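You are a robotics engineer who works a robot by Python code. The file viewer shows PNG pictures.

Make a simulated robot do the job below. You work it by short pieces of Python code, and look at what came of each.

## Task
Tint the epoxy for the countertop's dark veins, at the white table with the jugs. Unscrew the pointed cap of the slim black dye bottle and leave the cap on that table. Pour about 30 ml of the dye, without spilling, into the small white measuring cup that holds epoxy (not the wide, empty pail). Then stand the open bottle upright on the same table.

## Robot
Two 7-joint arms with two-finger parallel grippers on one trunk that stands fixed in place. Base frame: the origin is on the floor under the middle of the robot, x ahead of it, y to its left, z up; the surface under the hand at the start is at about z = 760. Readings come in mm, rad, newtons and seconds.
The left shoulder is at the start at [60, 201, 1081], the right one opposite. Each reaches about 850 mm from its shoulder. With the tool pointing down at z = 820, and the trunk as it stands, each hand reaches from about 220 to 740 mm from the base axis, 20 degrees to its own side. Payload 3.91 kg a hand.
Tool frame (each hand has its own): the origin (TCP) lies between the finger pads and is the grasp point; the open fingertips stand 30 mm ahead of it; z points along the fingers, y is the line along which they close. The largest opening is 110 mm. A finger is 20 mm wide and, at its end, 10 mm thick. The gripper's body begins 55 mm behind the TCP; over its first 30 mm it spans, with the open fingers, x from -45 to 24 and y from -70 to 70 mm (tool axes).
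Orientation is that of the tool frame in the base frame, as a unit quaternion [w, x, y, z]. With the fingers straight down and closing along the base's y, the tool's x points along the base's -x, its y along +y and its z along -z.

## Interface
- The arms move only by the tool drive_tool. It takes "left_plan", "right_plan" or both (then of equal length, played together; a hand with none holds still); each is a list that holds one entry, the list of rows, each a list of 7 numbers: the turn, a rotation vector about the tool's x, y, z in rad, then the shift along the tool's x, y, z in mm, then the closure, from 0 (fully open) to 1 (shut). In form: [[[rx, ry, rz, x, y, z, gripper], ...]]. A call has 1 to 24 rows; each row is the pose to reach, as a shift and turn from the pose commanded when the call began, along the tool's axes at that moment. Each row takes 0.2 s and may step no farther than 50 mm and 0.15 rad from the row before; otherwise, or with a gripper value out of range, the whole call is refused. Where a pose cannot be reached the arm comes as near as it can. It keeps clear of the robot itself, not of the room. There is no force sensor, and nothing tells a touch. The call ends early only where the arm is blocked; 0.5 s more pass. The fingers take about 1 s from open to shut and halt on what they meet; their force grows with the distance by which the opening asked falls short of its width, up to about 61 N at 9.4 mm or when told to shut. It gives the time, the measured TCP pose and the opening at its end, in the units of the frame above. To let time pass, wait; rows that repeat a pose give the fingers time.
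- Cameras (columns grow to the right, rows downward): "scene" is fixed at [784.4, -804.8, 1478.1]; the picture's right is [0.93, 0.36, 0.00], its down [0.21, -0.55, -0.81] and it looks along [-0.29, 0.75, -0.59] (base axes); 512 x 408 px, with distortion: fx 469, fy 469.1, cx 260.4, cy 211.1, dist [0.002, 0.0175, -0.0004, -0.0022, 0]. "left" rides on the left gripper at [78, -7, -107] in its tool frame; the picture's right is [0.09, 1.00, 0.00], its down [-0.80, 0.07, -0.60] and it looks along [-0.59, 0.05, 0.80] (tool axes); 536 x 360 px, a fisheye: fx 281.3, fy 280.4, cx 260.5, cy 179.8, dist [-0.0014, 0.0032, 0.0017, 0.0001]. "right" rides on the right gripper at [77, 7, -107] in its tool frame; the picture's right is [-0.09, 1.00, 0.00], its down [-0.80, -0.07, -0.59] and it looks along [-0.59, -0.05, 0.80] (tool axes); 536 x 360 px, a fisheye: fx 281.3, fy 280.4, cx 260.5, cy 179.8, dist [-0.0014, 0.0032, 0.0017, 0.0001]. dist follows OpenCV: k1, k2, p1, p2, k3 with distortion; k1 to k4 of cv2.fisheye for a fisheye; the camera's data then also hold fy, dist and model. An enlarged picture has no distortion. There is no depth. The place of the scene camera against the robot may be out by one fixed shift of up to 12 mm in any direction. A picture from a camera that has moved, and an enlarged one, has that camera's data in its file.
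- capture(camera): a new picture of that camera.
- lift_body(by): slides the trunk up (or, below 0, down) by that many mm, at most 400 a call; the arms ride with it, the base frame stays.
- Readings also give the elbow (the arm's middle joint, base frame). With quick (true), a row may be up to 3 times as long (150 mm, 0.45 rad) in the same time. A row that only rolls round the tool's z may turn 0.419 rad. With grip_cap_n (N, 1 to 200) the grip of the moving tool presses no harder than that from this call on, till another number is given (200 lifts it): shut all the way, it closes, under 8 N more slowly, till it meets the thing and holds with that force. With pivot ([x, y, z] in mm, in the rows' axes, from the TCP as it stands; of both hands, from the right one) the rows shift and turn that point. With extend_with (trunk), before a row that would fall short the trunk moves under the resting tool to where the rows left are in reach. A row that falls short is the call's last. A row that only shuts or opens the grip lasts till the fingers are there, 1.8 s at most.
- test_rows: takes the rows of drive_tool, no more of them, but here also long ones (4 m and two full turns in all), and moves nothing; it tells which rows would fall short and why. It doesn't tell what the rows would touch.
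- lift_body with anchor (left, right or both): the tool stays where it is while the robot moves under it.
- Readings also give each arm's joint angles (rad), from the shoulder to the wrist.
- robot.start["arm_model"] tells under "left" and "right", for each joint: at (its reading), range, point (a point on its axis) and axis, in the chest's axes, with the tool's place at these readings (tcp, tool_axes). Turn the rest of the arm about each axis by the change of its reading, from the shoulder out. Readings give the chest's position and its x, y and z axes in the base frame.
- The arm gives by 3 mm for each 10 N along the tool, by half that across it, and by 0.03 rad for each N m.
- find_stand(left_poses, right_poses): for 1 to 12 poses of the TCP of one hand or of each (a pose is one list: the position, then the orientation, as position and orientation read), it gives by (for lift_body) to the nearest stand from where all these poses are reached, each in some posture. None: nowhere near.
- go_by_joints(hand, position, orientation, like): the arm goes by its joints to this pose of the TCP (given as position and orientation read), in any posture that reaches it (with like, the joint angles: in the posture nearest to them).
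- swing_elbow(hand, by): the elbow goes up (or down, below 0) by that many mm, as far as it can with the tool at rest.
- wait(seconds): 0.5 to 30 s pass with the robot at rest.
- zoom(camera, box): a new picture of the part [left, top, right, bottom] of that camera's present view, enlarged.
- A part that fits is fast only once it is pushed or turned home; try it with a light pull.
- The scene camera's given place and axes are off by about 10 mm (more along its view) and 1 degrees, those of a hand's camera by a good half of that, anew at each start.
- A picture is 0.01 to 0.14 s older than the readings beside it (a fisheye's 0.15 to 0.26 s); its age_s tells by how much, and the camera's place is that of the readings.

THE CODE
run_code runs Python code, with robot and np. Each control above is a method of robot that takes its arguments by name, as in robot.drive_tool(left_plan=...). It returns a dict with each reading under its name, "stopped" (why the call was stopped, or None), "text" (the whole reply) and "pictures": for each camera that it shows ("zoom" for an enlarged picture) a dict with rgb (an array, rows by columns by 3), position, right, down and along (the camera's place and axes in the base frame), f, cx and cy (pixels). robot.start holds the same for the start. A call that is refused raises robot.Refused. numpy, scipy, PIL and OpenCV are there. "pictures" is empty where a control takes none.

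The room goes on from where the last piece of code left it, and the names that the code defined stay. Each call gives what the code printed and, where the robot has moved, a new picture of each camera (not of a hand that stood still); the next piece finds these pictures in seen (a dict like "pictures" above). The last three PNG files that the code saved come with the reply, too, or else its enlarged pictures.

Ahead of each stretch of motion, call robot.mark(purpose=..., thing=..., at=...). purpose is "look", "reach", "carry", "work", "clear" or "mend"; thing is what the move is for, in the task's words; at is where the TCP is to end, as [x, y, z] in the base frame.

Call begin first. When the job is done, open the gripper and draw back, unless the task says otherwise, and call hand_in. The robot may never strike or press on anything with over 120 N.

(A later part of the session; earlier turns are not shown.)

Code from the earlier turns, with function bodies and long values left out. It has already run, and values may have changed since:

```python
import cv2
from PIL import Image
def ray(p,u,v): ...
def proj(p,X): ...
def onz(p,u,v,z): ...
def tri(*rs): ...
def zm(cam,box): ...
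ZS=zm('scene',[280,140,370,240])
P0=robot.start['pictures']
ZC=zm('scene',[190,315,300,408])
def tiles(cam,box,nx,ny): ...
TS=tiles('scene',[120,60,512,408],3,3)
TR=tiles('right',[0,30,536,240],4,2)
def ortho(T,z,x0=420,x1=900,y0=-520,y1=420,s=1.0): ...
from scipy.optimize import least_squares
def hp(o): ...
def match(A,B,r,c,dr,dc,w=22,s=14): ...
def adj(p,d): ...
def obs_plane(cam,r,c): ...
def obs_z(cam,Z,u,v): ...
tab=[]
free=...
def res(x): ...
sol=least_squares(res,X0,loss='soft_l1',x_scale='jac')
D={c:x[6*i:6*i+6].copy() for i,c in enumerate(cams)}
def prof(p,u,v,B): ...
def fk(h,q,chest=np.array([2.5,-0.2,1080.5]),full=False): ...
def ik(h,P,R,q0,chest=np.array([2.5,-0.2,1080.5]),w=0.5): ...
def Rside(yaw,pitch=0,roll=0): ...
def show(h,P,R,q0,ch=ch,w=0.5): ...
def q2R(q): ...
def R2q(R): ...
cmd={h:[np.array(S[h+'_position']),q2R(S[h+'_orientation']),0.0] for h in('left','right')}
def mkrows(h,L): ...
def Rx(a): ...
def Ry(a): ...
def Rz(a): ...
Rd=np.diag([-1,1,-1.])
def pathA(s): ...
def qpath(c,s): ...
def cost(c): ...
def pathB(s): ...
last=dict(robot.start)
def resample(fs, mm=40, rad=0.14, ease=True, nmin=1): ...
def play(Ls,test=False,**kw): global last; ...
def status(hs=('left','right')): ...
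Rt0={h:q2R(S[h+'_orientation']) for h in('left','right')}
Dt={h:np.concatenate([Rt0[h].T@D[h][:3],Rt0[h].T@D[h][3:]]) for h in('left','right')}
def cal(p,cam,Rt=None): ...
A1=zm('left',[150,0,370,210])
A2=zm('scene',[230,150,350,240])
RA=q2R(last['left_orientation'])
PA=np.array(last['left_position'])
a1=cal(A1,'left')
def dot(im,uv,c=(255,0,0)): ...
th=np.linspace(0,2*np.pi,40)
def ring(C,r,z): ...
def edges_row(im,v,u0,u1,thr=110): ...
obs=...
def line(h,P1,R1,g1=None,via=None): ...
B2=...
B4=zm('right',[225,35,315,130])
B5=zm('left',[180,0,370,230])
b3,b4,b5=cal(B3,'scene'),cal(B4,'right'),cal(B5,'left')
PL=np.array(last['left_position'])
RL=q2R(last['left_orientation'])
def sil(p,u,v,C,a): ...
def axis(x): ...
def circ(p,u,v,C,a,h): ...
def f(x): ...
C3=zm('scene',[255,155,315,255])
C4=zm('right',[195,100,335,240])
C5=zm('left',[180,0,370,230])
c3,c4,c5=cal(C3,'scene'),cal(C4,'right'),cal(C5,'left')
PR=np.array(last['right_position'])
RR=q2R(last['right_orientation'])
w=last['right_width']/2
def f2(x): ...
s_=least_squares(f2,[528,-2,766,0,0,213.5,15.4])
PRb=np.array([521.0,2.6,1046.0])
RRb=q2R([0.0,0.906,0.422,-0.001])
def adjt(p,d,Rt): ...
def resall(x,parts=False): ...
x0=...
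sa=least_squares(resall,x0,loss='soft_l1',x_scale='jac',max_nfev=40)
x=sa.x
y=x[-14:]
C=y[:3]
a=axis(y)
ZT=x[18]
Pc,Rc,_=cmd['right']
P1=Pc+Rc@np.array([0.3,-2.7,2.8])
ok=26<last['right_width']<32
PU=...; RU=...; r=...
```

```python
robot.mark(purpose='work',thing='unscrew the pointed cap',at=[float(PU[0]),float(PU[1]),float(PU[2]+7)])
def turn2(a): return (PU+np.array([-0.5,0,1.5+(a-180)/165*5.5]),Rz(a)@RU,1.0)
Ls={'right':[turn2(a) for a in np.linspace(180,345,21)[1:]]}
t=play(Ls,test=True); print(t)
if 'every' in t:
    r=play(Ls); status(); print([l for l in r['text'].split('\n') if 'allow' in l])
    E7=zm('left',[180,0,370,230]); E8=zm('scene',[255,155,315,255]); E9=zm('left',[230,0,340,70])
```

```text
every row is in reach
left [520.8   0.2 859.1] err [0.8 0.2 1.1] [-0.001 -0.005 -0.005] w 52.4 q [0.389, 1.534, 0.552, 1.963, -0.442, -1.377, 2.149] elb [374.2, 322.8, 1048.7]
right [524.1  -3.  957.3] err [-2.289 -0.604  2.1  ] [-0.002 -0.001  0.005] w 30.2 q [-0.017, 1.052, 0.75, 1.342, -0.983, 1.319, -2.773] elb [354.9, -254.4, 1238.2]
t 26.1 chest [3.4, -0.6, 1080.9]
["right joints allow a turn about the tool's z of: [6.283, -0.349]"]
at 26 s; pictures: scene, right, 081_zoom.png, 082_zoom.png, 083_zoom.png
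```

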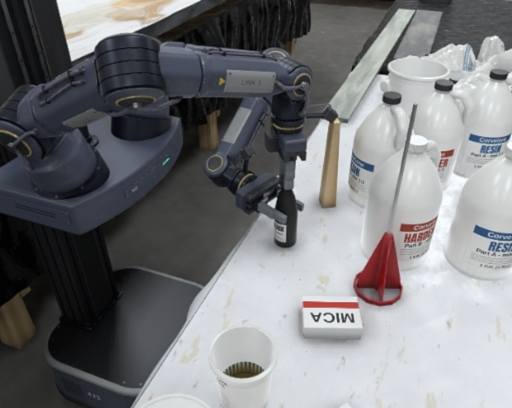

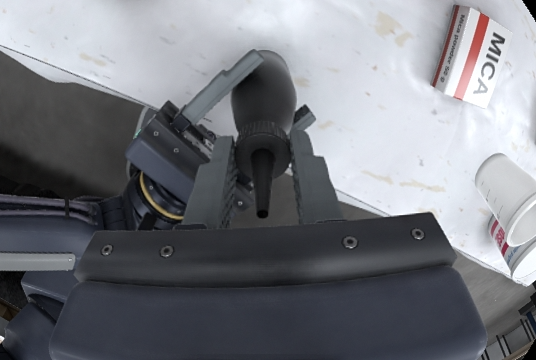

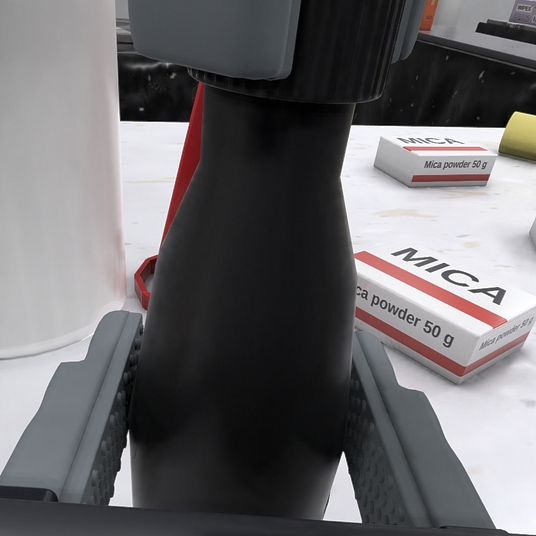

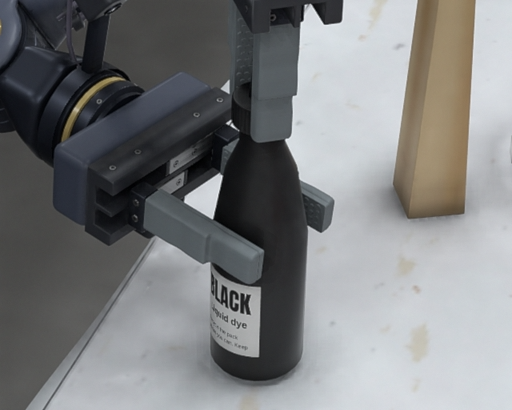

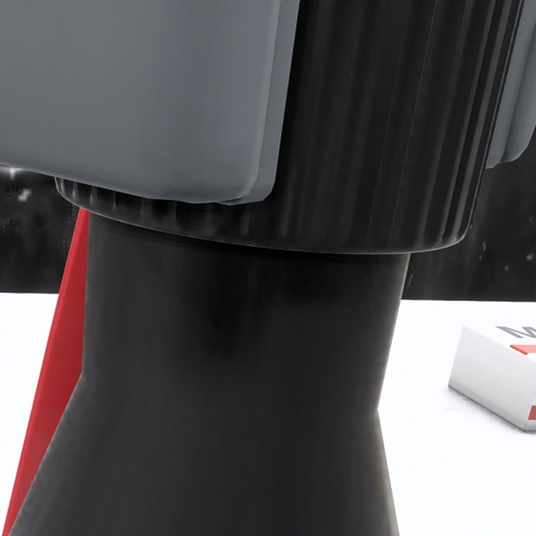

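```python
CAPXY=np.array([560.,-155.])
robot.mark(purpose='carry',thing='pointed cap, onto the table',at=[560,-155,793])
Pc,Rc,_=cmd['right']; zl0=last['left_position'][2]; zr0=last['right_position'][2]
r=play({'right':[(Pc+[0,0,3],Rc,1.0),(Pc+[0,0,8],Rc,1.0)]}); status()
dl=last['left_position'][2]-zl0; dr=last['right_position'][2]-zr0; print(dl,dr)
F1=zm('left',[180,0,370,230])
if dr>6.3 and dl<1.2:
    Pc=cmd['right'][0].copy()
    up=line('right',Pc+[0,0,22],Rc)
    r0=[up(0.4),up(1.0)]
    cmd_keep=cmd['right']; cmd['right']=[Pc+[0,0,22],Rc,1.0]
    fr=line('right',[560,-155,803],Rz(-95)@Rc,via=[[535,-60,1010],[560,-165,980],[560,-155,900]])
    cmd['right']=cmd_keep
    Ls=resample({'right':fr},mm=30,rad=0.14); Ls['right']=r0+Ls['right']
    for p,R_,g in Ls['right']: print(np.round(p),R_[:,0])
    print(play(Ls,test=True))
```

```text
left [520.7   0.1 859. ] err [0.7 0.1 1. ] [ 0.001 -0.005 -0.004] w 52.4 q [0.389, 1.536, 0.55, 1.963, -0.442, -1.377, 2.15] elb [374.2, 322.8, 1048.7]
right [523.   -2.3 963.8] err [-3.389  0.096  0.6  ] [-0.  0.  0.] w 30.2 q [-0.01, 1.047, 0.775, 1.342, -0.99, 1.342, -2.766] elb [355.5, -255.1, 1237.8]
t 26.9 chest [3.3, -0.6, 1081.1]
-0.10000000000002274 6.5
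[526.  -2. 972.] [0.819 0.574 0.   ]
[526.  -2. 985.] [0.819 0.574 0.   ]
[528. -13. 989.] [0.857 0.515 0.   ]
[532. -35. 993.] [0.92  0.392 0.   ]
[537. -58. 992.] [0.966 0.26  0.   ]
[541. -80. 987.] [0.992 0.124 0.   ]
[ 546. -101.  977.] [ 1.    -0.015  0.   ]
[ 550. -118.  964.] [ 0.988 -0.153  0.   ]
[ 553. -133.  947.] [ 0.957 -0.289  0.   ]
[ 556. -143.  927.] [ 0.908 -0.419  0.   ]
[ 558. -150.  903.] [ 0.841 -0.54   0.   ]
[ 559. -154.  877.] [ 0.758 -0.652  0.   ]
[ 560. -155.  848.] [ 0.661 -0.751  0.   ]
[ 560. -155.  818.] [ 0.555 -0.832  0.   ]
[ 560. -155.  803.] [ 0.5   -0.866  0.   ]
every row is in reach
at 27 s; pictures: scene, right, 086_zoom.png
```

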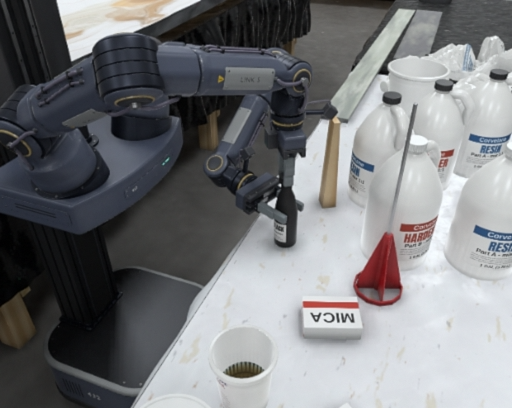

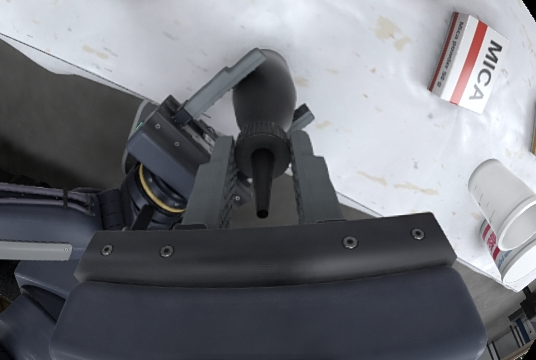

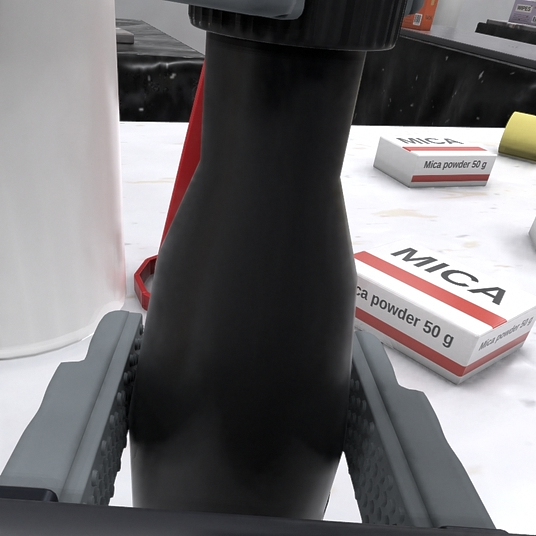

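```python
Rk=Ls['right'][-1][1]
Ls['right']+= [(np.array([560,-155,796.]),Rk,1.0),(np.array([560,-155,792.5]),Rk,1.0)]
r=play(Ls); status()
G1=zm('scene',[240,230,330,310]); G2=zm('left',[200,0,350,110]); G3=zm('left',[310,90,440,220])
```

```text
left [520.7  -0.1 859.1] err [ 0.7 -0.1  1.1] [ 0.001 -0.004 -0.007] w 52.4 q [0.389, 1.536, 0.55, 1.962, -0.442, -1.377, 2.15] elb [374.2, 322.8, 1048.7]
right [ 558.4 -154.5  793. ] err [-1.6  0.5  0.5] [0.    0.    0.004] w 30.2 q [0.188, 1.143, 0.361, 1.365, -0.932, 0.897, -1.443] elb [361.7, -302.6, 1196.4]
t 30.8 chest [3.4, -0.9, 1081.5]
at 31 s; pictures: scene, right, 090_zoom.png, 091_zoom.png, 092_zoom.png
```

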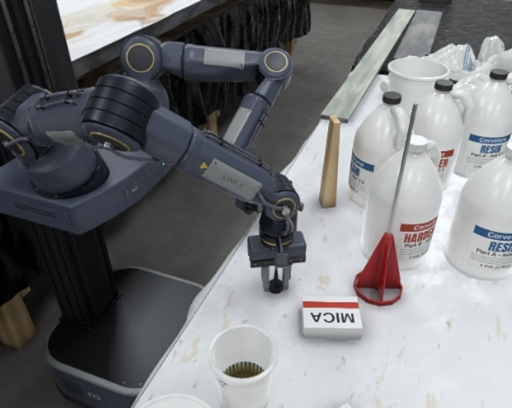

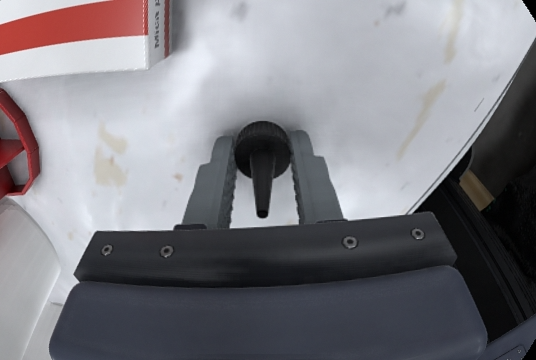

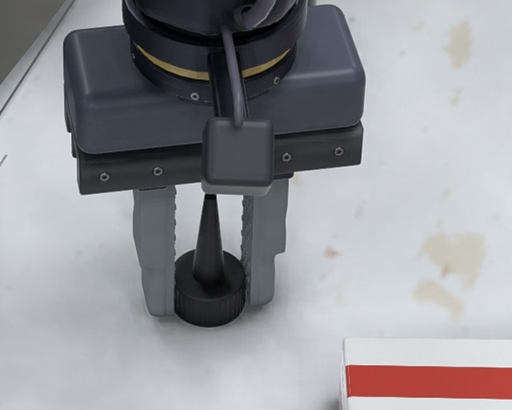

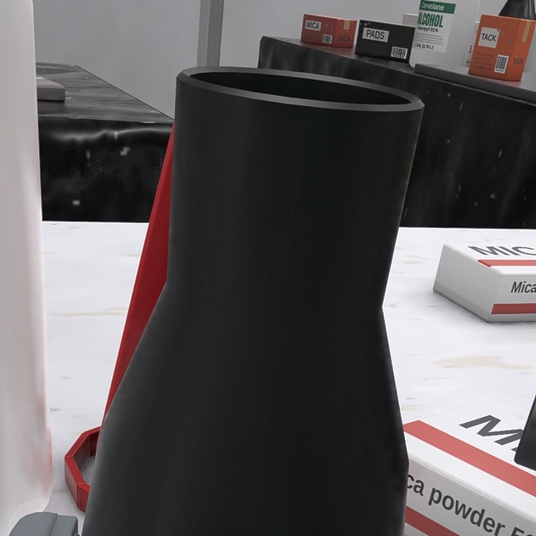

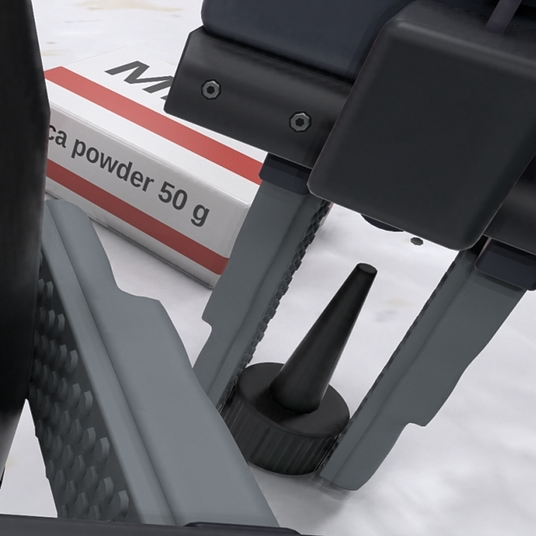

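```python
G4=zm('right',[80,110,320,230]); g4=cal(G4,'right'); g3=cal(G3,'left'); g1=cal(G1,'scene'); g2=cal(G2,'left')
print('dot',onz(g3,417,241,ZT))
TRc=[cal(p,'right',Rt0['right']) for p in TR]
cur=cal(seen['right'],'right')
for z in (755,757,759,761,763):
    O1=hp(ortho(TRc,z,440,720,-360,0)); O2=hp(ortho([cur],z,440,720,-360,0))
    out=[]
    for X,Y in ((650,-98),(518,-100),(484,-285),(565,-262)):
        m=match(O1,O2,X-440,Y+360,0,0,w=20,s=10)
        out.append(None if m is None else np.round([m[0]-(X-440),m[1]-(Y+360),m[2]],1))
    print(z,out)
PL=np.array(last['left_position']); RL=q2R(last['left_orientation'])
bot_t=np.array([-95.46,-0.98,14.8]); ax_t=np.array([0.996,0.006,-0.087]); ax_t/=np.linalg.norm(ax_t)
C=PL+RL@bot_t; a=RL@ax_t
for uv in [(177,76),(424,105),(165,282),(383,305),(104,420),(408,455)]: print(uv,np.round(sil(g2,*uv,C,a),1))
print('inner',[np.round(sil(g2,*uv,C,a),1) for uv in [(190,76),(412,103)]])
```

```text
dot [ 638.037 -295.31   758.93 ]
755 [array([-1.3, -2.2,  1. ]), array([-0.8,  1.8,  0.2]), None, None]
757 [array([-0.9, -3.6,  1. ]), array([1. , 0.2, 0.2]), None, None]
759 [array([-0.5, -5. ,  1. ]), array([ 2.1, -1.1,  0.2]), array([0.7, 1. , 0.1]), array([ 2.1, -9.1,  0.2])]
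761 [array([-0.1, -6.5,  1. ]), array([ 3.8, -2.8,  0.2]), array([ 0.3, -1. ,  0.1]), None]
763 [array([ 0.3, -8. ,  1. ]), array([ 5. , -4. ,  0.2]), array([5.1, 1.9, 0.1]), None]
(177, 76) [166.2 -11.8]
(424, 105) [166.3  12.6]
(165, 282) [147.4 -12. ]
(383, 305) [147.9  12.8]
(104, 420) [131.4 -18.6]
(408, 455) [132.   19.6]
inner [array([166.3, -10.5]), array([166.3,  11.5])]
at 31 s; pictures: 094_zoom.png
```

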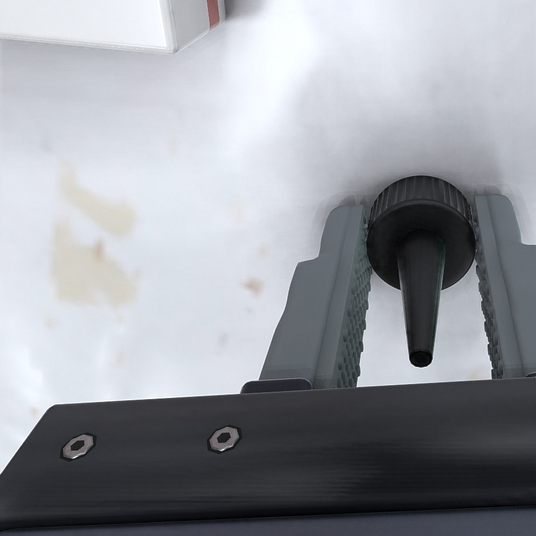

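```python
print('speck',tri(ray(g1,331,252),ray(g4,253,286)))
print('red speck',tri(ray(g1,451,266),ray(g4,99,248)))
print('tip',tri(ray(g3,366,269),ray(g4,421,359),ray(g1,210.5,195)))
sc=cal(seen['scene'],'scene'); uv=proj(sc,[638,-295,ZT])[0]; print(uv)
box=[int(uv[0]-40),int(uv[1]-35),int(uv[0]+40),int(uv[1]+29)]
H1=zm('scene',box)
o0=ortho([cal(p,'scene') for p in TS],ZT,590,690,-350,-240,0.25); o1=ortho([cal(H1,'scene')],ZT,590,690,-350,-240,0.25); o2=ortho([g3],ZT,590,690,-350,-240,0.25)
Image.fromarray(np.hstack([o0,o1,o2])).save('cmp.png')
```

```text
speck (array([ 599.48 , -115.759,  764.061]), [1.8, 1.8])
red speck (array([ 647.863, -101.528,  757.364]), [3.6, 3.6])
tip (array([ 560.268, -156.748,  819.308]), [0.8, 1.7, 1.4])
[289.998 351.381]
at 31 s; pictures: cmp.png
```

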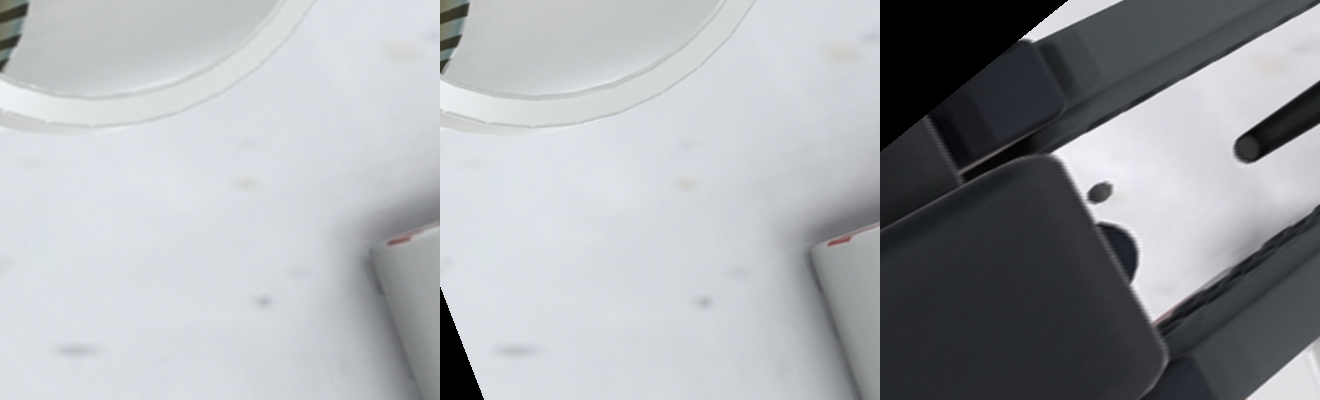

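```python
Pc,Rc,_=cmd['right']
robot.mark(purpose='clear',thing='pointed cap',at=[450,-470,1130])
r=play({'right':[(Pc,Rc,0.55)]}); status(['right'])
keep=cmd['right']; r0=[(Pc+[0,0,15],Rc,0.5),(Pc+[0,0,48],Rc,0.45)]
cmd['right']=[Pc+[0,0,48],Rc,0.45]
fr=line('right',[450,-470,1130],Rz(15)@Rd,0.0,via=[[560,-155,980],[480,-290,1130]])
cmd['right']=keep
Lr=r0+resample({'right':fr},mm=42,rad=0.148)['right']
n=len(Lr); fl=line('left',cmd['left'][0]+[0,0,70],cmd['left'][1])
Ll=[fl(float(np.clip((i-(n-8))/7,0,1))**1.3) for i in range(n)]
Ls={'left':Ll,'right':Lr}; t=play(Ls,test=True); print(n,t)
if 'every' in t:
    r=play(Ls); status()
    G5=zm('left',[200,0,350,110]); G6=zm('scene',[230,130,330,310]); G7=zm('right',[200,110,320,230])
```

```text
right [ 558.4 -155.   793.2] err [-1.6  0.   0.7] [ 0.001  0.002 -0.003] w 49.3 q [0.188, 1.141, 0.361, 1.365, -0.929, 0.897, -1.436] elb [361.7, -302.6, 1196.4]
t 31.5 chest [3.4, -0.9, 1081.5]
16 every row is in reach
left [519.6   0.2 929. ] err [-0.4  0.2  1. ] [-0.    -0.002 -0.005] w 52.4 q [0.374, 1.368, 0.674, 2.098, -0.274, -1.36, 2.086] elb [366.2, 339.5, 1102.1]
right [ 449.3 -469.5 1130. ] err [-0.7  0.5  0. ] [ 0.    -0.002 -0.001] w 108.2 q [0.522, 0.325, 0.173, 1.215, -0.382, 1.48, -0.614] elb [155.0, -362.2, 1366.4]
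t 36.0 chest [2.1, -1.4, 1079.4]
at 36 s; pictures: scene, right, left, 099_zoom.png, 100_zoom.png, 101_zoom.png
```

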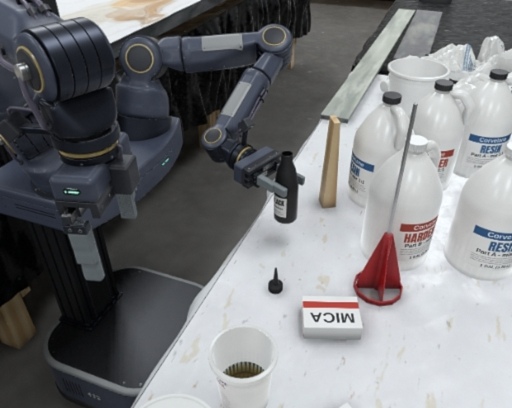

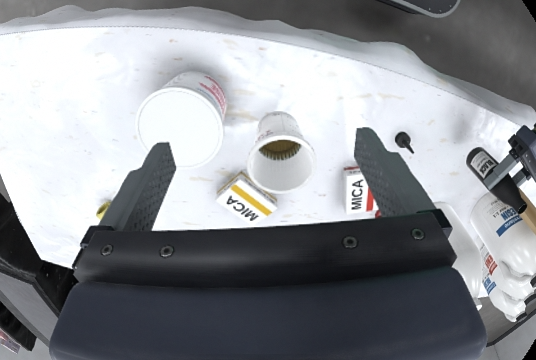

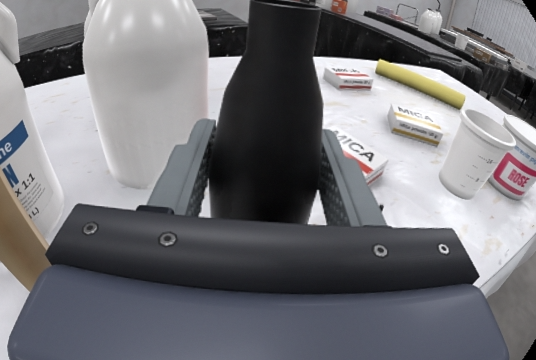

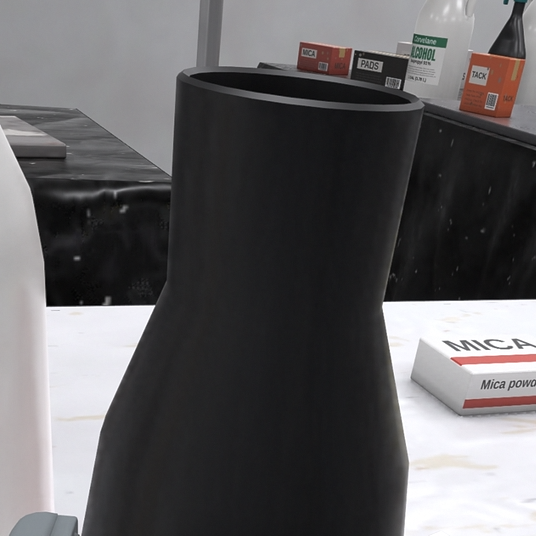

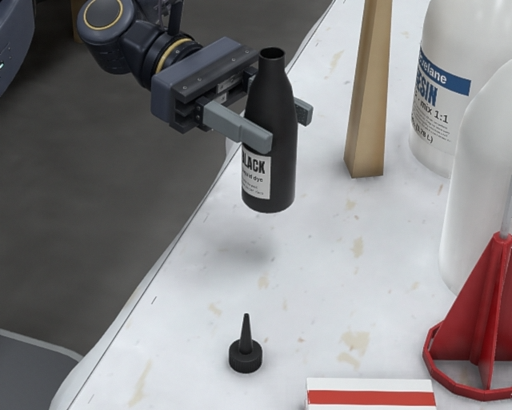

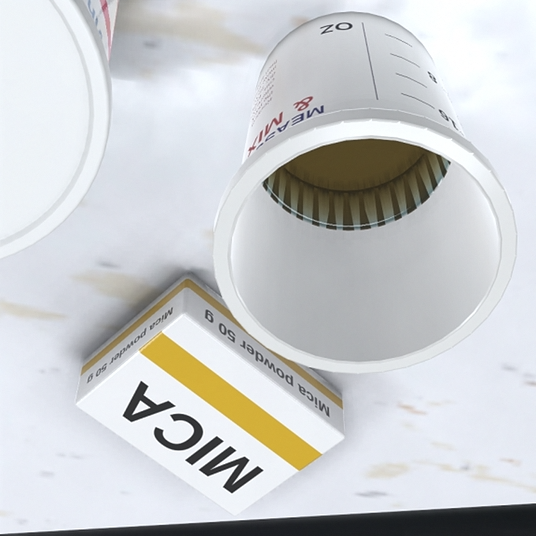

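```python
from scipy.ndimage import map_coordinates
BOXS=[200,322,286,391]; BOXR=[243,128,321,200]
K1=zm('scene',BOXS); K2=zm('right',BOXR); K3=zm('left',[430,100,530,205])
k1,k2,k3=cal(K1,'scene'),cal(K2,'right'),cal(K3,'left'); g7=cal(G7,'right'); zc=cal(ZC,'scene')
inn=[(zc,[(111,170),(250,54),(383,165),(250,280),(160,82),(345,90),(160,256),(342,245)]),(g7,[(232,245),(500,228),(368,139),(368,361),(272,170),(455,163),(272,322),(465,320)])]
def r_(x): return [np.hypot(*(onz(p,u,v,x[2])[:2]-x[:2]))-x[3] for p,l in inn for u,v in l]
s_=least_squares(r_,[598,-408,886,47]); print('rim inner',s_.x,np.round(s_.fun,1)); CUP=s_.x.copy()
for p,l in inn:
    s2=least_squares(lambda x:[np.hypot(*(onz(p,u,v,CUP[2])[:2]-x[:2]))-x[2] for u,v in l],[598,-408,47]); print(s2.x,np.round(s2.fun,1))
def liq_edge(p,cxy,phis,rfun,z0=780,z1=850):
    g=cv2.GaussianBlur(p['rgb'].astype(np.float32),(0,0),0.8)[...,0]
    zs=np.arange(z0,z1,0.1); out=[]
    for ph in phis:
        r=rfun(zs); X=np.stack([cxy[0]+r*np.cos(ph),cxy[1]+r*np.sin(ph),zs],1); uv=proj(p,X)
        I=map_coordinates(g,[uv[:,1],uv[:,0]],order=1,mode='nearest')
        hi=np.median(I[-80:]); k=np.where(I<0.62*hi)[0]
        if len(k)==0 or k[-1]>=len(zs)-2: out.append([np.nan]*3); continue
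        k=k[-1]; out.append([zs[k],*uv[k]])
    return np.array(out)
rf=lambda z: 47+(z-886)*0.066
PH={}
E={}
for n,p in(('s',k1),('r',k2)):
    d=CUP[:2]-p['position'][:2]; ph0=np.arctan2(d[1],d[0]); PH[n]=ph0+np.radians(np.arange(-55,55.1,1.0))
    E[n]=liq_edge(p,CUP,PH[n],rf); print(n,np.round(E[n][::6,0],1))
    im=p['rgb'].copy(); dot(im,E[n][~np.isnan(E[n][:,0]),1:]); dot(im,proj(p,ring(CUP,CUP[3],CUP[2])),(0,0,255)); Image.fromarray(im).save(n+'.png')
Image.fromarray(K3['rgb']).save('l.png')
```

```text
rim inner [ 595.501 -410.436  881.136   47.023] [ 0.6 -0.1  0.1  0.5  0.3 -1.2  0.6  0.1  0.3  0.6 -1.3  1.4  0.5 -0.7 -2.4  0.8]
[ 595.172 -411.018   47.121] [-0.   0.2  0.5 -0.   0.2 -0.7 -0.1  0. ]
[ 595.799 -409.834   46.956] [ 1.   0.2 -0.8  1.   1.2 -0.6 -2.2  0.2]
s [798.  797.4 798.6 798.2 797.8 799.  797.9 799.  798.9 798.6 799.  796.8 799.  799.  798.8 799.1 795.2 799.2 797.9]
r [799.  800.2 798.8 800.  799.2 799.  800.2 799.1 800.2 800.1 800.  800.3 799.2 800.4 800.5 800.3 800.6 799.2 799.8]
at 36 s; pictures: s.png, r.png, l.png
```

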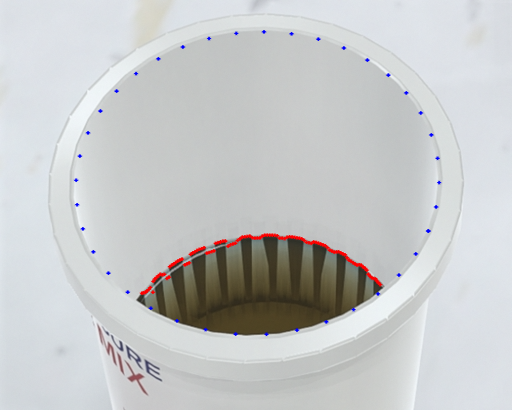

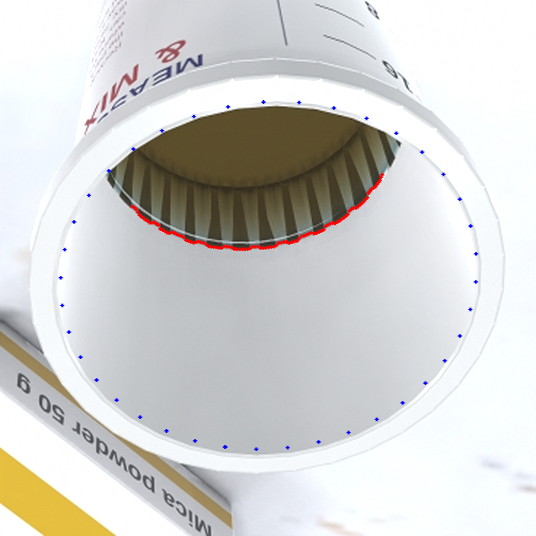

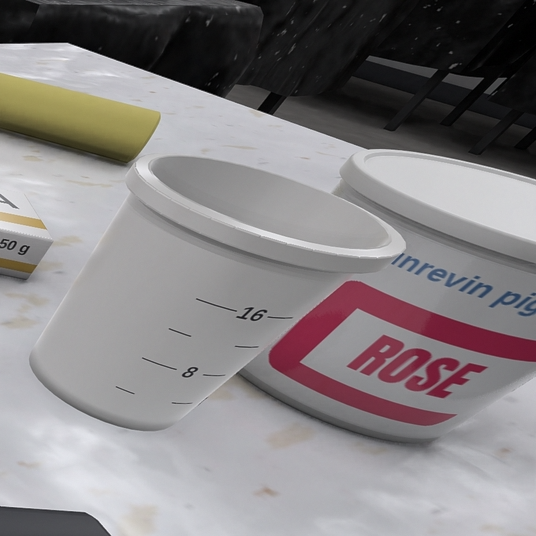

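```python
up=np.array([0,0,1.]); C0=np.array([CUP[0],CUP[1],ZT])
for uv in[(126,178),(407,245),(30,358),(130,198),(245,365)]: print(uv,np.round(sil(k3,*uv,C0,up),1))
def oncone(p,u,v,rfun):
    o,d=ray(p,u,v); ts=np.arange(200,800,0.05); X=o+ts[:,None]*d; k=np.argmax(np.hypot(X[:,0]-CUP[0],X[:,1]-CUP[1])<rfun(X[:,2])); return X[k]
zsM=[oncone(k3,u,v,lambda z:rf(z)+2)[2] for u,v in[(125,391),(158,364),(180,333),(215,304)]]; print('marks',np.round(zsM,1),np.round(118300/np.diff(zsM)),np.round(np.pi*rf(np.array(zsM))**2))
# bottle volume model
hs=np.arange(1.5,166.3,0.5); ri=np.interp(hs,[0,89,131.5,147.5,166.3],[25.5,25.5,18.2,11.2,11.0])
def vol(theta,head=0):
    t=np.radians(theta); zl=166.3*np.cos(t)-11*np.sin(t)+head
    u=np.clip((zl-hs*np.cos(t))/np.sin(t)/ri,-1,1)
    return (ri**2*(np.pi/2+np.arcsin(u)+u*np.sqrt(1-u*u))).sum()*0.5/1000
print([(t,round(vol(t))) for t in (20,40,50,60,65,70,74,78,80,82,84,86,88,90,95)])
mouth_t=bot_t+166.3*ax_t; ey=np.array([0,1.,0]); ey=ey-(ey@ax_t)*ax_t; ez=np.cross(ax_t,ey); lip_t=mouth_t+12.0*ey; print(lip_t)
pts=[]
for h in np.arange(0,167,3.):
    r=np.interp(h,[0,89,131.5,147.5,166.3],[26.7,26.7,19.4,12.4,12.2])
    pts+=[bot_t+h*ax_t+r*(np.cos(t)*ey+np.sin(t)*ez) for t in th]
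def box(x0,x1,y0,y1,z0,z1,s=5): return [[x,y,z] for x in np.linspace(x0,x1,int((x1-x0)/s)+2) for y in np.linspace(y0,y1,int((y1-y0)/s)+2) for z in np.linspace(z0,z1,int((z1-z0)/s)+2)]
pts=np.array(pts+box(-10,10,26,42,-55,30)+box(-45,24,-70,70,-120,-55,8)+box(60,110,-27,15,-145,-100,8))
RIM=884.
def clear(P,R):
    X=pts@R.T+P; r=np.hypot(X[:,0]-CUP[0],X[:,1]-CUP[1])
    return np.hypot(np.maximum(r-54,0),np.maximum(X[:,2]-RIM,0)).min(), X[:,2].min()
YAW=-20; dvec=np.array([np.cos(np.radians(YAW-90)),np.sin(np.radians(YAW-90)),0])
def pourpose(t):
    back=np.interp(t,[0,20,40,60,100],[70,45,24,18,16]); hgt=np.interp(t,[0,20,40,50,60,70,80,90,105],[115,100,80,68,56,42,31,24,22])
    R=Rside(YAW,5,t); lip=np.array([CUP[0],CUP[1],RIM+hgt])-back*dvec
    return lip-R@lip_t,R,1.0
for t in (0,10,20,30,40,50,60,70,80,90,100): print(t,pourpose(t)[0].round(),np.round(clear(*pourpose(t)[:2]),1))
```

```text
(126, 178) [115.6 -54.1]
(407, 245) [127.4  51. ]
(30, 358) [ -2.6 -40.2]
(130, 198) [106.5 -47.1]
(245, 365) [49.5 41.1]
marks [784.8 806.6 826.7 846.4] [5415. 5902. 5999.] [5107. 5479. 5832. 6190.]
[(20, 260), (40, 258), (50, 256), (60, 251), (65, 245), (70, 233), (74, 216), (78, 188), (80, 167), (82, 145), (84, 122), (86, 99), (88, 77), (90, 56), (95, 13)]
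[70.134 12.018  0.335]
0 [ 617. -331.  929.] [  2.  832.6]
10 [ 617. -332.  925.] [  8.1 825.3]
20 [ 617. -333.  922.] [ 11.6 823. ]
30 [ 617. -333.  920.] [  3.7 823.1]
40 [ 616. -335.  918.] [  0.  827.7]
50 [ 618. -331.  916.] [  1.  834.6]
60 [ 618. -329.  915.] [  1.1 834.8]
70 [ 619. -326.  913.] [  9.8 833.9]
80 [ 619. -326.  915.] [ 15.6 838.8]
90 [ 619. -327.  920.] [ 16.2 850. ]
100 [ 618. -331.  931.] [ 21.7 855.7]
at 36 s; pictures: none, as the robot has not moved
```

```python
from scipy.interpolate import PchipInterpolator
fb=PchipInterpolator([0,20,40,60,80,105],[100,62,32,20,17,16]); fh=PchipInterpolator([0,20,40,50,60,70,80,90,105],[135,122,100,84,67,48,33,25,22])
def pourpose(t):
    R=Rside(YAW,5,t); lip=np.array([CUP[0],CUP[1],RIM+fh(t)])-fb(t)*dvec
    return lip-R@lip_t,R,1.0
for t in (0,10,20,30,40,50,55,60,65,70,75,80,90,100): print(t,pourpose(t)[0].round(),np.round(clear(*pourpose(t)[:2]),1))
P_l=cmd['left'][0].copy()
def carry(s):
    # glide to the cup, tilting only over the last stretch
    t=55*np.clip((s-0.5)/0.5,0,1)**1.5
    Pp,R,_=pourpose(t); w=np.clip(s/0.8,0,1); w=w*w*(3-2*w)*0.5+0.5*np.sin(w*np.pi/2)
    P=Pp+(P_l-pourpose(0)[0])*(1-w)+np.array([0,0,8*np.sin(np.pi*w)])
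    return P,R,1.0
Ls=resample({'left':carry},mm=30,rad=0.10)
for p,R_,g in Ls['left']: print(np.round(p),np.degrees(np.arccos((R_@ax_t)[2])).round(),np.round(clear(p,R_)))
print(play(Ls,test=True))
print(play({'left':Ls['left']+[pourpose(t) for t in (60,70,80,90,100)]},test=True))
```

```text
0 [ 628. -303.  949.] [ 32.1 852.6]
10 [ 625. -311.  947.] [ 26.  847.2]
20 [ 623. -317.  944.] [ 24. 845.]
30 [ 620. -323.  942.] [ 21.4 845.3]
40 [ 619. -327.  938.] [ 18.2 847.7]
50 [ 619. -328.  932.] [ 13.5 850.6]
55 [ 619. -328.  929.] [ 10.3 849.2]
60 [ 619. -327.  926.] [ 10.9 845.8]
65 [ 619. -326.  923.] [  8.3 842.4]
70 [ 619. -326.  919.] [ 10.3 839.9]
75 [ 620. -326.  917.] [ 13.8 839.3]
80 [ 619. -326.  917.] [ 17.  840.8]
90 [ 619. -327.  921.] [ 17.1 851. ]
100 [ 618. -330.  930.] [ 21.4 855.5]
[525. -14. 930.] 0.0 [300. 834.]
[534. -41. 934.] 0.0 [273. 838.]
[544. -68. 938.] 0.0 [245. 841.]
[554. -95. 941.] 0.0 [218. 845.]
[ 563. -122.  944.] 0.0 [192. 848.]
[ 573. -149.  946.] 0.0 [166. 850.]
[ 583. -176.  948.] 0.0 [140. 852.]
[ 592. -204.  949.] 0.0 [116. 853.]
[ 602. -231.  950.] 0.0 [ 94. 853.]
[ 610. -259.  949.] 3.0 [ 73. 851.]
[ 617. -285.  948.] 8.0 [ 50. 848.]
[ 620. -303.  946.] 14.0 [ 35. 846.]
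[ 622. -314.  945.] 19.0 [ 27. 845.]
[ 622. -320.  943.] 25.0 [ 23. 845.]
[ 620. -323.  942.] 30.0 [ 21. 845.]
[ 619. -326.  940.] 36.0 [ 19. 846.]
[ 619. -327.  938.] 41.0 [ 18. 848.]
[ 619. -328.  934.] 47.0 [ 15. 849.]
[ 619. -328.  931.] 53.0 [ 12. 851.]
[ 619. -328.  929.] 55.0 [ 10. 849.]
every row is in reach
every row is in reach
at 36 s; pictures: scene
```

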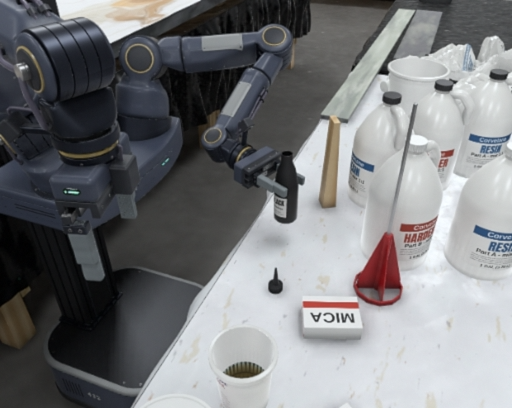

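```python
fh=PchipInterpolator([0,20,40,50,60,70,80,90,105],[135,122,101,87,72,53,35,25,22])
def carry(s):
    t=50*np.clip((s-0.5)/0.5,0,1)**1.5
    Pp,R,_=pourpose(t); w=np.clip(s/0.8,0,1); w=w*w*(3-2*w)*0.5+0.5*np.sin(w*np.pi/2)
    return Pp+(P_l-pourpose(0)[0])*(1-w)+np.array([0,0,8*np.sin(np.pi*w)]),R,1.0
Ls=resample({'left':carry},mm=30,rad=0.10)
robot.mark(purpose='carry',thing='open dye bottle, over the measuring cup',at=[float(v) for v in pourpose(50)[0].round()])
r=play(Ls); status(['left']); TH=50
M1=zm('scene',[190,260,320,395]); M2=zm('right',[235,110,365,230]); M3=zm('left',[230,0,450,160])
PL=np.array(last['left_position']); RL=q2R(last['left_orientation']); lipw=PL+RL@lip_t
print(lipw,proj(cal(M1,'scene'),lipw),proj(cal(M2,'right'),lipw))
```

```text
left [ 619.7 -328.6  935.7] err [ 0.952 -0.883  0.385] [ 0.    -0.001  0.004] w 52.4 q [-0.592, 1.803, 0.667, 0.724, 0.26, -1.012, 1.157] elb [334.5, 3.9, 1077.4]
t 40.5 chest [1.1, -2.2, 1084.2]
[ 605.019 -388.396  971.369] [[252.782 128.962]] [[264.348 439.135]]
at 40 s; pictures: scene, left, 110_zoom.png, 111_zoom.png, 112_zoom.png
```

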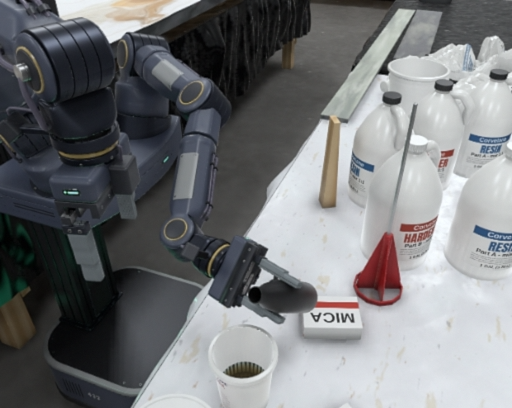

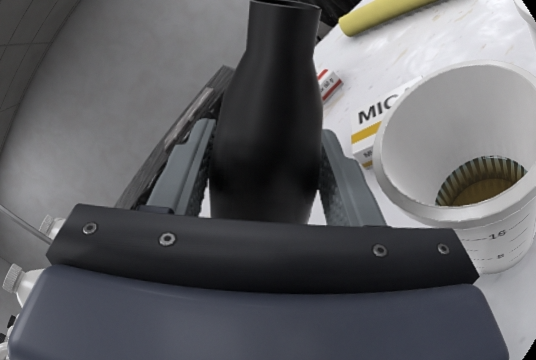

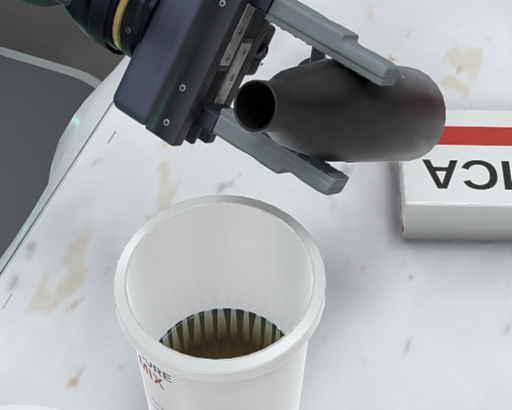

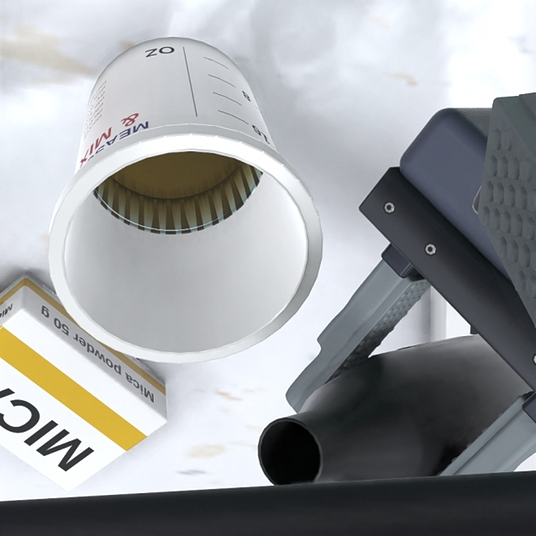

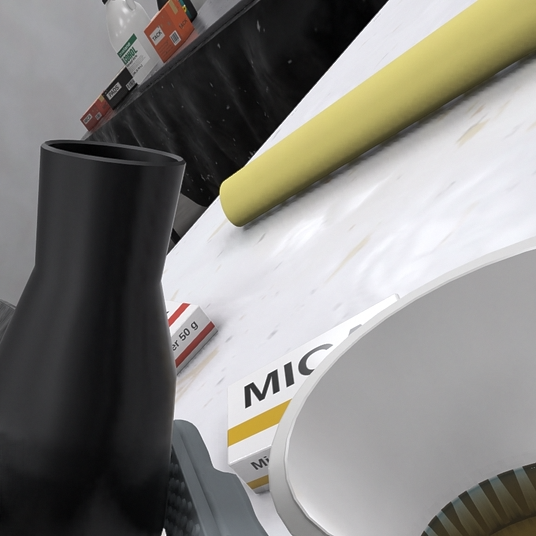

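```python
import time
BOXP=[198,296,292,386]
PHs=PH['s'][5:-5:2]; ZZ=np.arange(792,822,0.1)
def mkmaps(p,phis):
    r=rf(ZZ); X=np.stack([CUP[0]+np.outer(np.cos(phis),r),CUP[1]+np.outer(np.sin(phis),r),np.tile(ZZ,(len(phis),1))],2)
    uv=proj(p,X.reshape(-1,3)).reshape(len(phis),-1,2).astype(np.float32); return uv
def levels(p,uv):
    g=cv2.GaussianBlur(p['rgb'][...,0].astype(np.float32),(0,0),0.7)
    I=cv2.remap(g,uv[...,0],uv[...,1],cv2.INTER_LINEAR)
    hi=np.median(I[:,-40:]); dark=I<0.66*hi
    k=len(ZZ)-1-np.argmax(dark[:,::-1],1); z=ZZ[k]; z[(~dark.any(1))|(k>len(ZZ)-5)]=np.nan
    return z
def ml(dz): return np.pi*rf(799.3+dz/2)**2*dz/1000
base=[zm('scene',BOXP) for i in range(3)]; pb=cal(base[0],'scene'); UVs=mkmaps(pb,PHs)
Z0s=np.nanmean([levels(p,UVs) for p in base],0); print(np.round(Z0s,1))
baser=[zm('right',BOXR) for i in range(2)]; UVr=mkmaps(cal(baser[0],'right'),PH['r'][5:-5:2]); Z0r=np.nanmean([levels(p,UVr) for p in baser],0)
GB=np.mean([p['rgb'][...,0].astype(np.float32) for p in base],0)
# the stream is looked for against the cup's far inner wall
mask=np.zeros(GB.shape,np.uint8); cv2.fillPoly(mask,[np.round(proj(pb,ring(CUP,43,881))).astype(np.int32)],1)
v0=int(proj(pb,[CUP[0]+10,CUP[1]+20,868])[0,1]); v1=int(proj(pb,[CUP[0]+10,CUP[1]+20,838])[0,1]); mask[:v0]=0; mask[v1:]=0; mask=(mask>0)&(GB>150)
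def watch():
    r=robot.zoom(camera='scene',box=BOXP); p=r['pictures']['zoom']
    dz=levels(p,UVs)-Z0s; dz=dz[~np.isnan(dz)]
    V=ml(np.percentile(dz,40)) if len(dz)>10 else np.nan
    g=p['rgb'][...,0].astype(np.float32); sc=np.median(g[mask])/np.median(GB[mask])
    n=((g<0.7*sc*GB)&mask).sum()/(v1-v0)
    return V,n,p,r
t0=time.time(); V,n,p,r=watch(); print(V,n,time.time()-t0,r['text'],[k for k in r],p['age_s'])
im=p['rgb'].copy(); im[mask]=im[mask]*[0.8,1,0.8]; Image.fromarray(im).save('m.png')
```

```text
[797.6 797.8 798.9 799.1 798.1 797.9 797.9 799.  799.  798.5 798.  798.5 799.  799.  798.9 798.1 798.6 799.  799.1 799.  798.1 798.1 799.  799.  799.  798.1 798.2 799.1 799.1 798.6 798.1 798.2 798.8
 799.1 799.1 797.7 798.4 799.1 799.2 799.2 798.1 798.2 799.2 799.2 799.2 798.3 798.1 799.2 799.3 799.2 798.1]
0.0 0.0 0.2846512794494629 4.55 times; it has an f, cx and cy of its own ['stopped', 'text', '4.55 times; it has an f, cx and cy of its own', 'pictures'] 0.069
at 40 s; pictures: m.png
```

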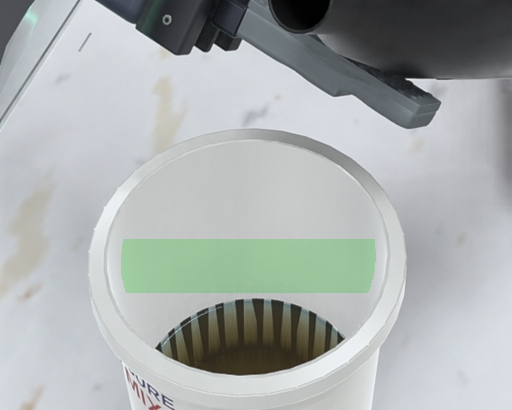

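```python
v1=int(proj(pb,[CUP[0]+10,CUP[1]+20,850])[0,1]); mask[v1:]=False
L0s=np.nanpercentile(Z0s,70); L0r=np.nanpercentile(Z0r,70); print(L0s,L0r)
import re
def watch():
    r=robot.zoom(camera='scene',box=BOXP); p=r['pictures']['zoom']
    z=levels(p,UVs); z=z[~np.isnan(z)]
    V=ml(np.percentile(z,68)-L0s) if len(z)>10 else np.nan
    g=p['rgb'][...,0].astype(np.float32); sc=np.median(g[mask])/np.median(GB[mask])
    n=((g<0.75*sc*GB)&mask).sum()/(v1-v0)
    return V,n,p
def tilt(t1,rate):
    global TH
    k=max(1,int(np.ceil(abs(t1-TH)/rate-1e-6)))
    r=play({'left':[pourpose(t) for t in np.linspace(TH,t1,k+1)[1:]]}); TH=t1; return r
def meas_tilt(): return np.degrees(np.arccos((q2R(last['left_orientation'])@ax_t)[2]))
robot.mark(purpose='work',thing='pour about 30 ml of dye into the measuring cup',at=[float(v) for v in pourpose(80)[0].round()])
for t1,rate in ((60,2.5),(65,1.7),(69,1.4),(72,1.0)):
    tilt(t1,rate); V,n,p=watch(); print(t1,round(meas_tilt(),1),last['clock'],round(V,1),round(n,1))
    if n>0.4 or V>2: break
N1=zm('left',[230,0,450,160])
```

```text
799.033333333335 799.5000000000017
60 60.3 41.5 -0.2 0.0
65 65.3 42.8 0.4 0.0
69 69.4 43.9 0.4 0.0
72 72.2 44.8 0.4 0.0
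at 45 s; pictures: scene, left, 125_zoom.png, 127_zoom.png, 128_zoom.png
```

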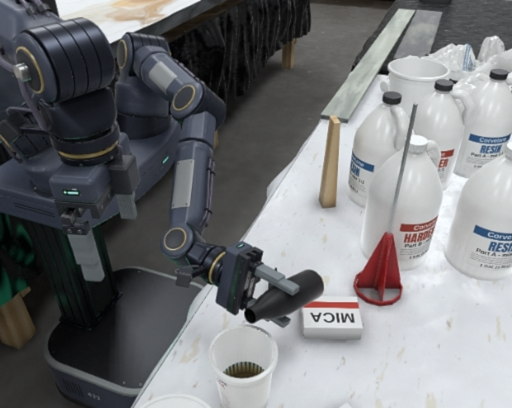

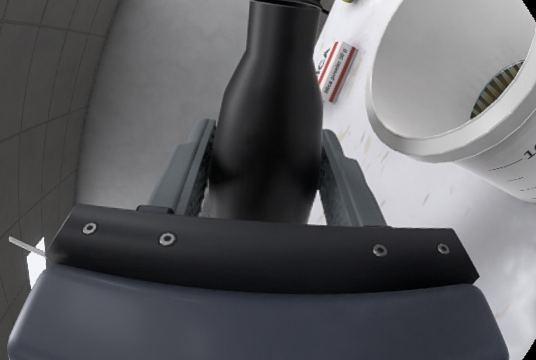

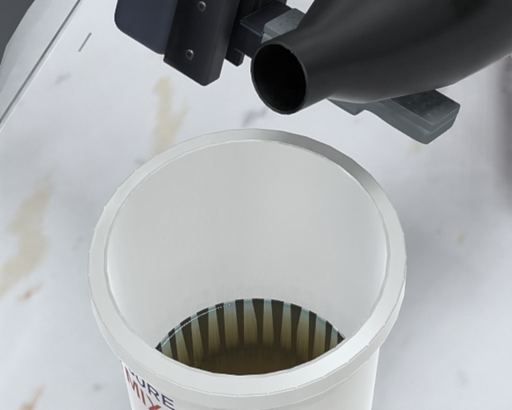

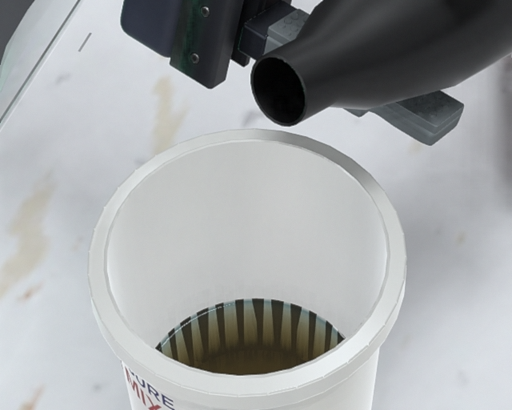

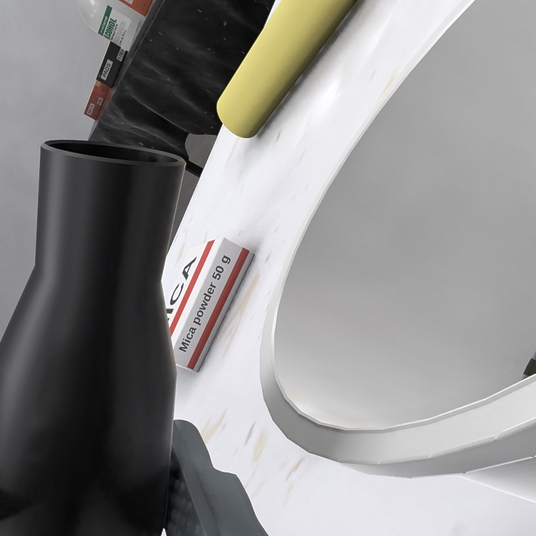

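```python
def mouthpic(name):
    out=[]
    for cam in('scene','right'):
        PL=np.array(last['left_position']); RL=q2R(last['left_orientation'])
        p0=cal(seen[cam] if cam in seen else robot.capture(camera=cam)['pictures'][cam],cam); uv=proj(p0,PL+RL@mouth_t)[0]
        p=zm(cam,[int(uv[0]-25),int(uv[1]-25),int(uv[0]+25),int(uv[1]+25)]); h,w=p['rgb'].shape[:2]
        c=proj(cal(p,cam),PL+RL@mouth_t)[0].astype(int); im=p['rgb'][max(0,c[1]-90):c[1]+90,max(0,c[0]-90):c[0]+90]
        im=(255*(im/255.)**0.45).astype(np.uint8); out.append(cv2.resize(im,(480,480),interpolation=cv2.INTER_CUBIC))
    Image.fromarray(np.hstack(out)).save(name)
mouthpic('mouth.png')
```

```text
at 45 s; pictures: mouth.png
```

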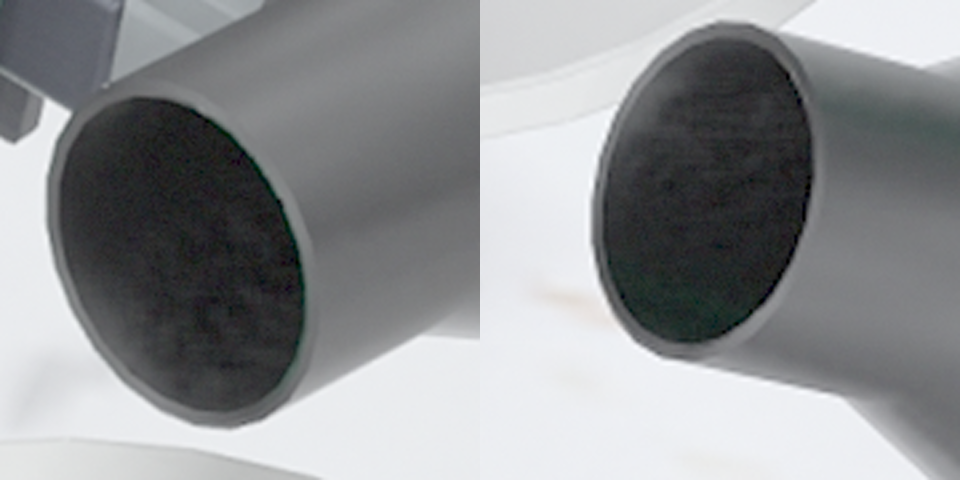

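```python
log=[]; shots=[]
def look():
    V,n,p=watch(); log.append((last['clock'],TH,meas_tilt(),V,n)); shots.append(p['rgb']); print(np.round(log[-1],1)); return V,n
V,n=0,0
while TH<92:
    tilt(TH+(2.0 if TH<75 else 1.3),0.7); V,n=look()
    if n>0.4 or not V<1.8: break
TH1=TH
try:
    if n>0.4 or not V<1.8:
        for i in range(40):
            rate=max(0,(log[-1][3]-log[-2][3])/(log[-1][0]-log[-2][0]))
            if np.isnan(V) or V+rate*0.9>=28.5: break
            if i>0 and TH<TH1+5.5 and (rate<1.0 or (rate<2.5 and V<21)): tilt(TH+0.6,0.3)
            elif rate>7: tilt(TH-0.8,0.8)
            else: last.update(robot.wait(seconds=0.5))
            V,n=look()
            if i>12 and V<3: break
finally:
    THP=TH; tilt(TH-12,6.0)
V,n=look()
idx=np.unique(np.round(np.linspace(max(0,[l[1] for l in log].index(TH1)-1),len(shots)-1,6)).astype(int))
ims=[shots[i] for i in idx]; ims+= [ims[-1]]*(6-len(ims))
Image.fromarray(np.vstack([np.hstack(ims[:3]),np.hstack(ims[3:])])).save('pour.png')
```

```text
[45.8 74.  74.1  0.4  0. ]
[47.  76.  76.4  0.4  0. ]
[47.9 77.3 77.5  0.4  0. ]
[48.9 78.6 79.   0.4  0. ]
[50.  79.9 80.   0.4  0. ]
[51.  81.2 81.5  0.4  0. ]
[51.9 82.5 82.7  0.4  0. ]
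[52.8 83.8 83.9  0.4  0. ]
[54.1 85.1 85.4  7.4  2.4]
[54.9 85.1 85.4  7.6  0.9]
[55.8 85.7 86.   6.3  1. ]
[56.6 86.3 86.7 13.   1.2]
[57.2 85.5 86.  13.9  3. ]
[58.  86.1 86.2 17.3  0. ]
[58.8 86.1 86.2 11.   0.1]
[59.7 86.7 86.9  4.   1.1]
[60.7 87.3 87.4 12.4  4.7]
[61.4 86.5 87.1 11.8  6.8]
[62.2 87.1 87.4  6.   3.7]
[ 63.1  87.7  88.3 -27.6   4.2]
[ 64.3  88.3  88.6 -15.6   6.9]
[ 64.9  87.5  88.1 -10.3   1.3]
[65.8 86.7 86.9 17.9  1.8]
[66.8 74.7 75.1 -5.5  0. ]
at 67 s; pictures: scene, pour.png
```

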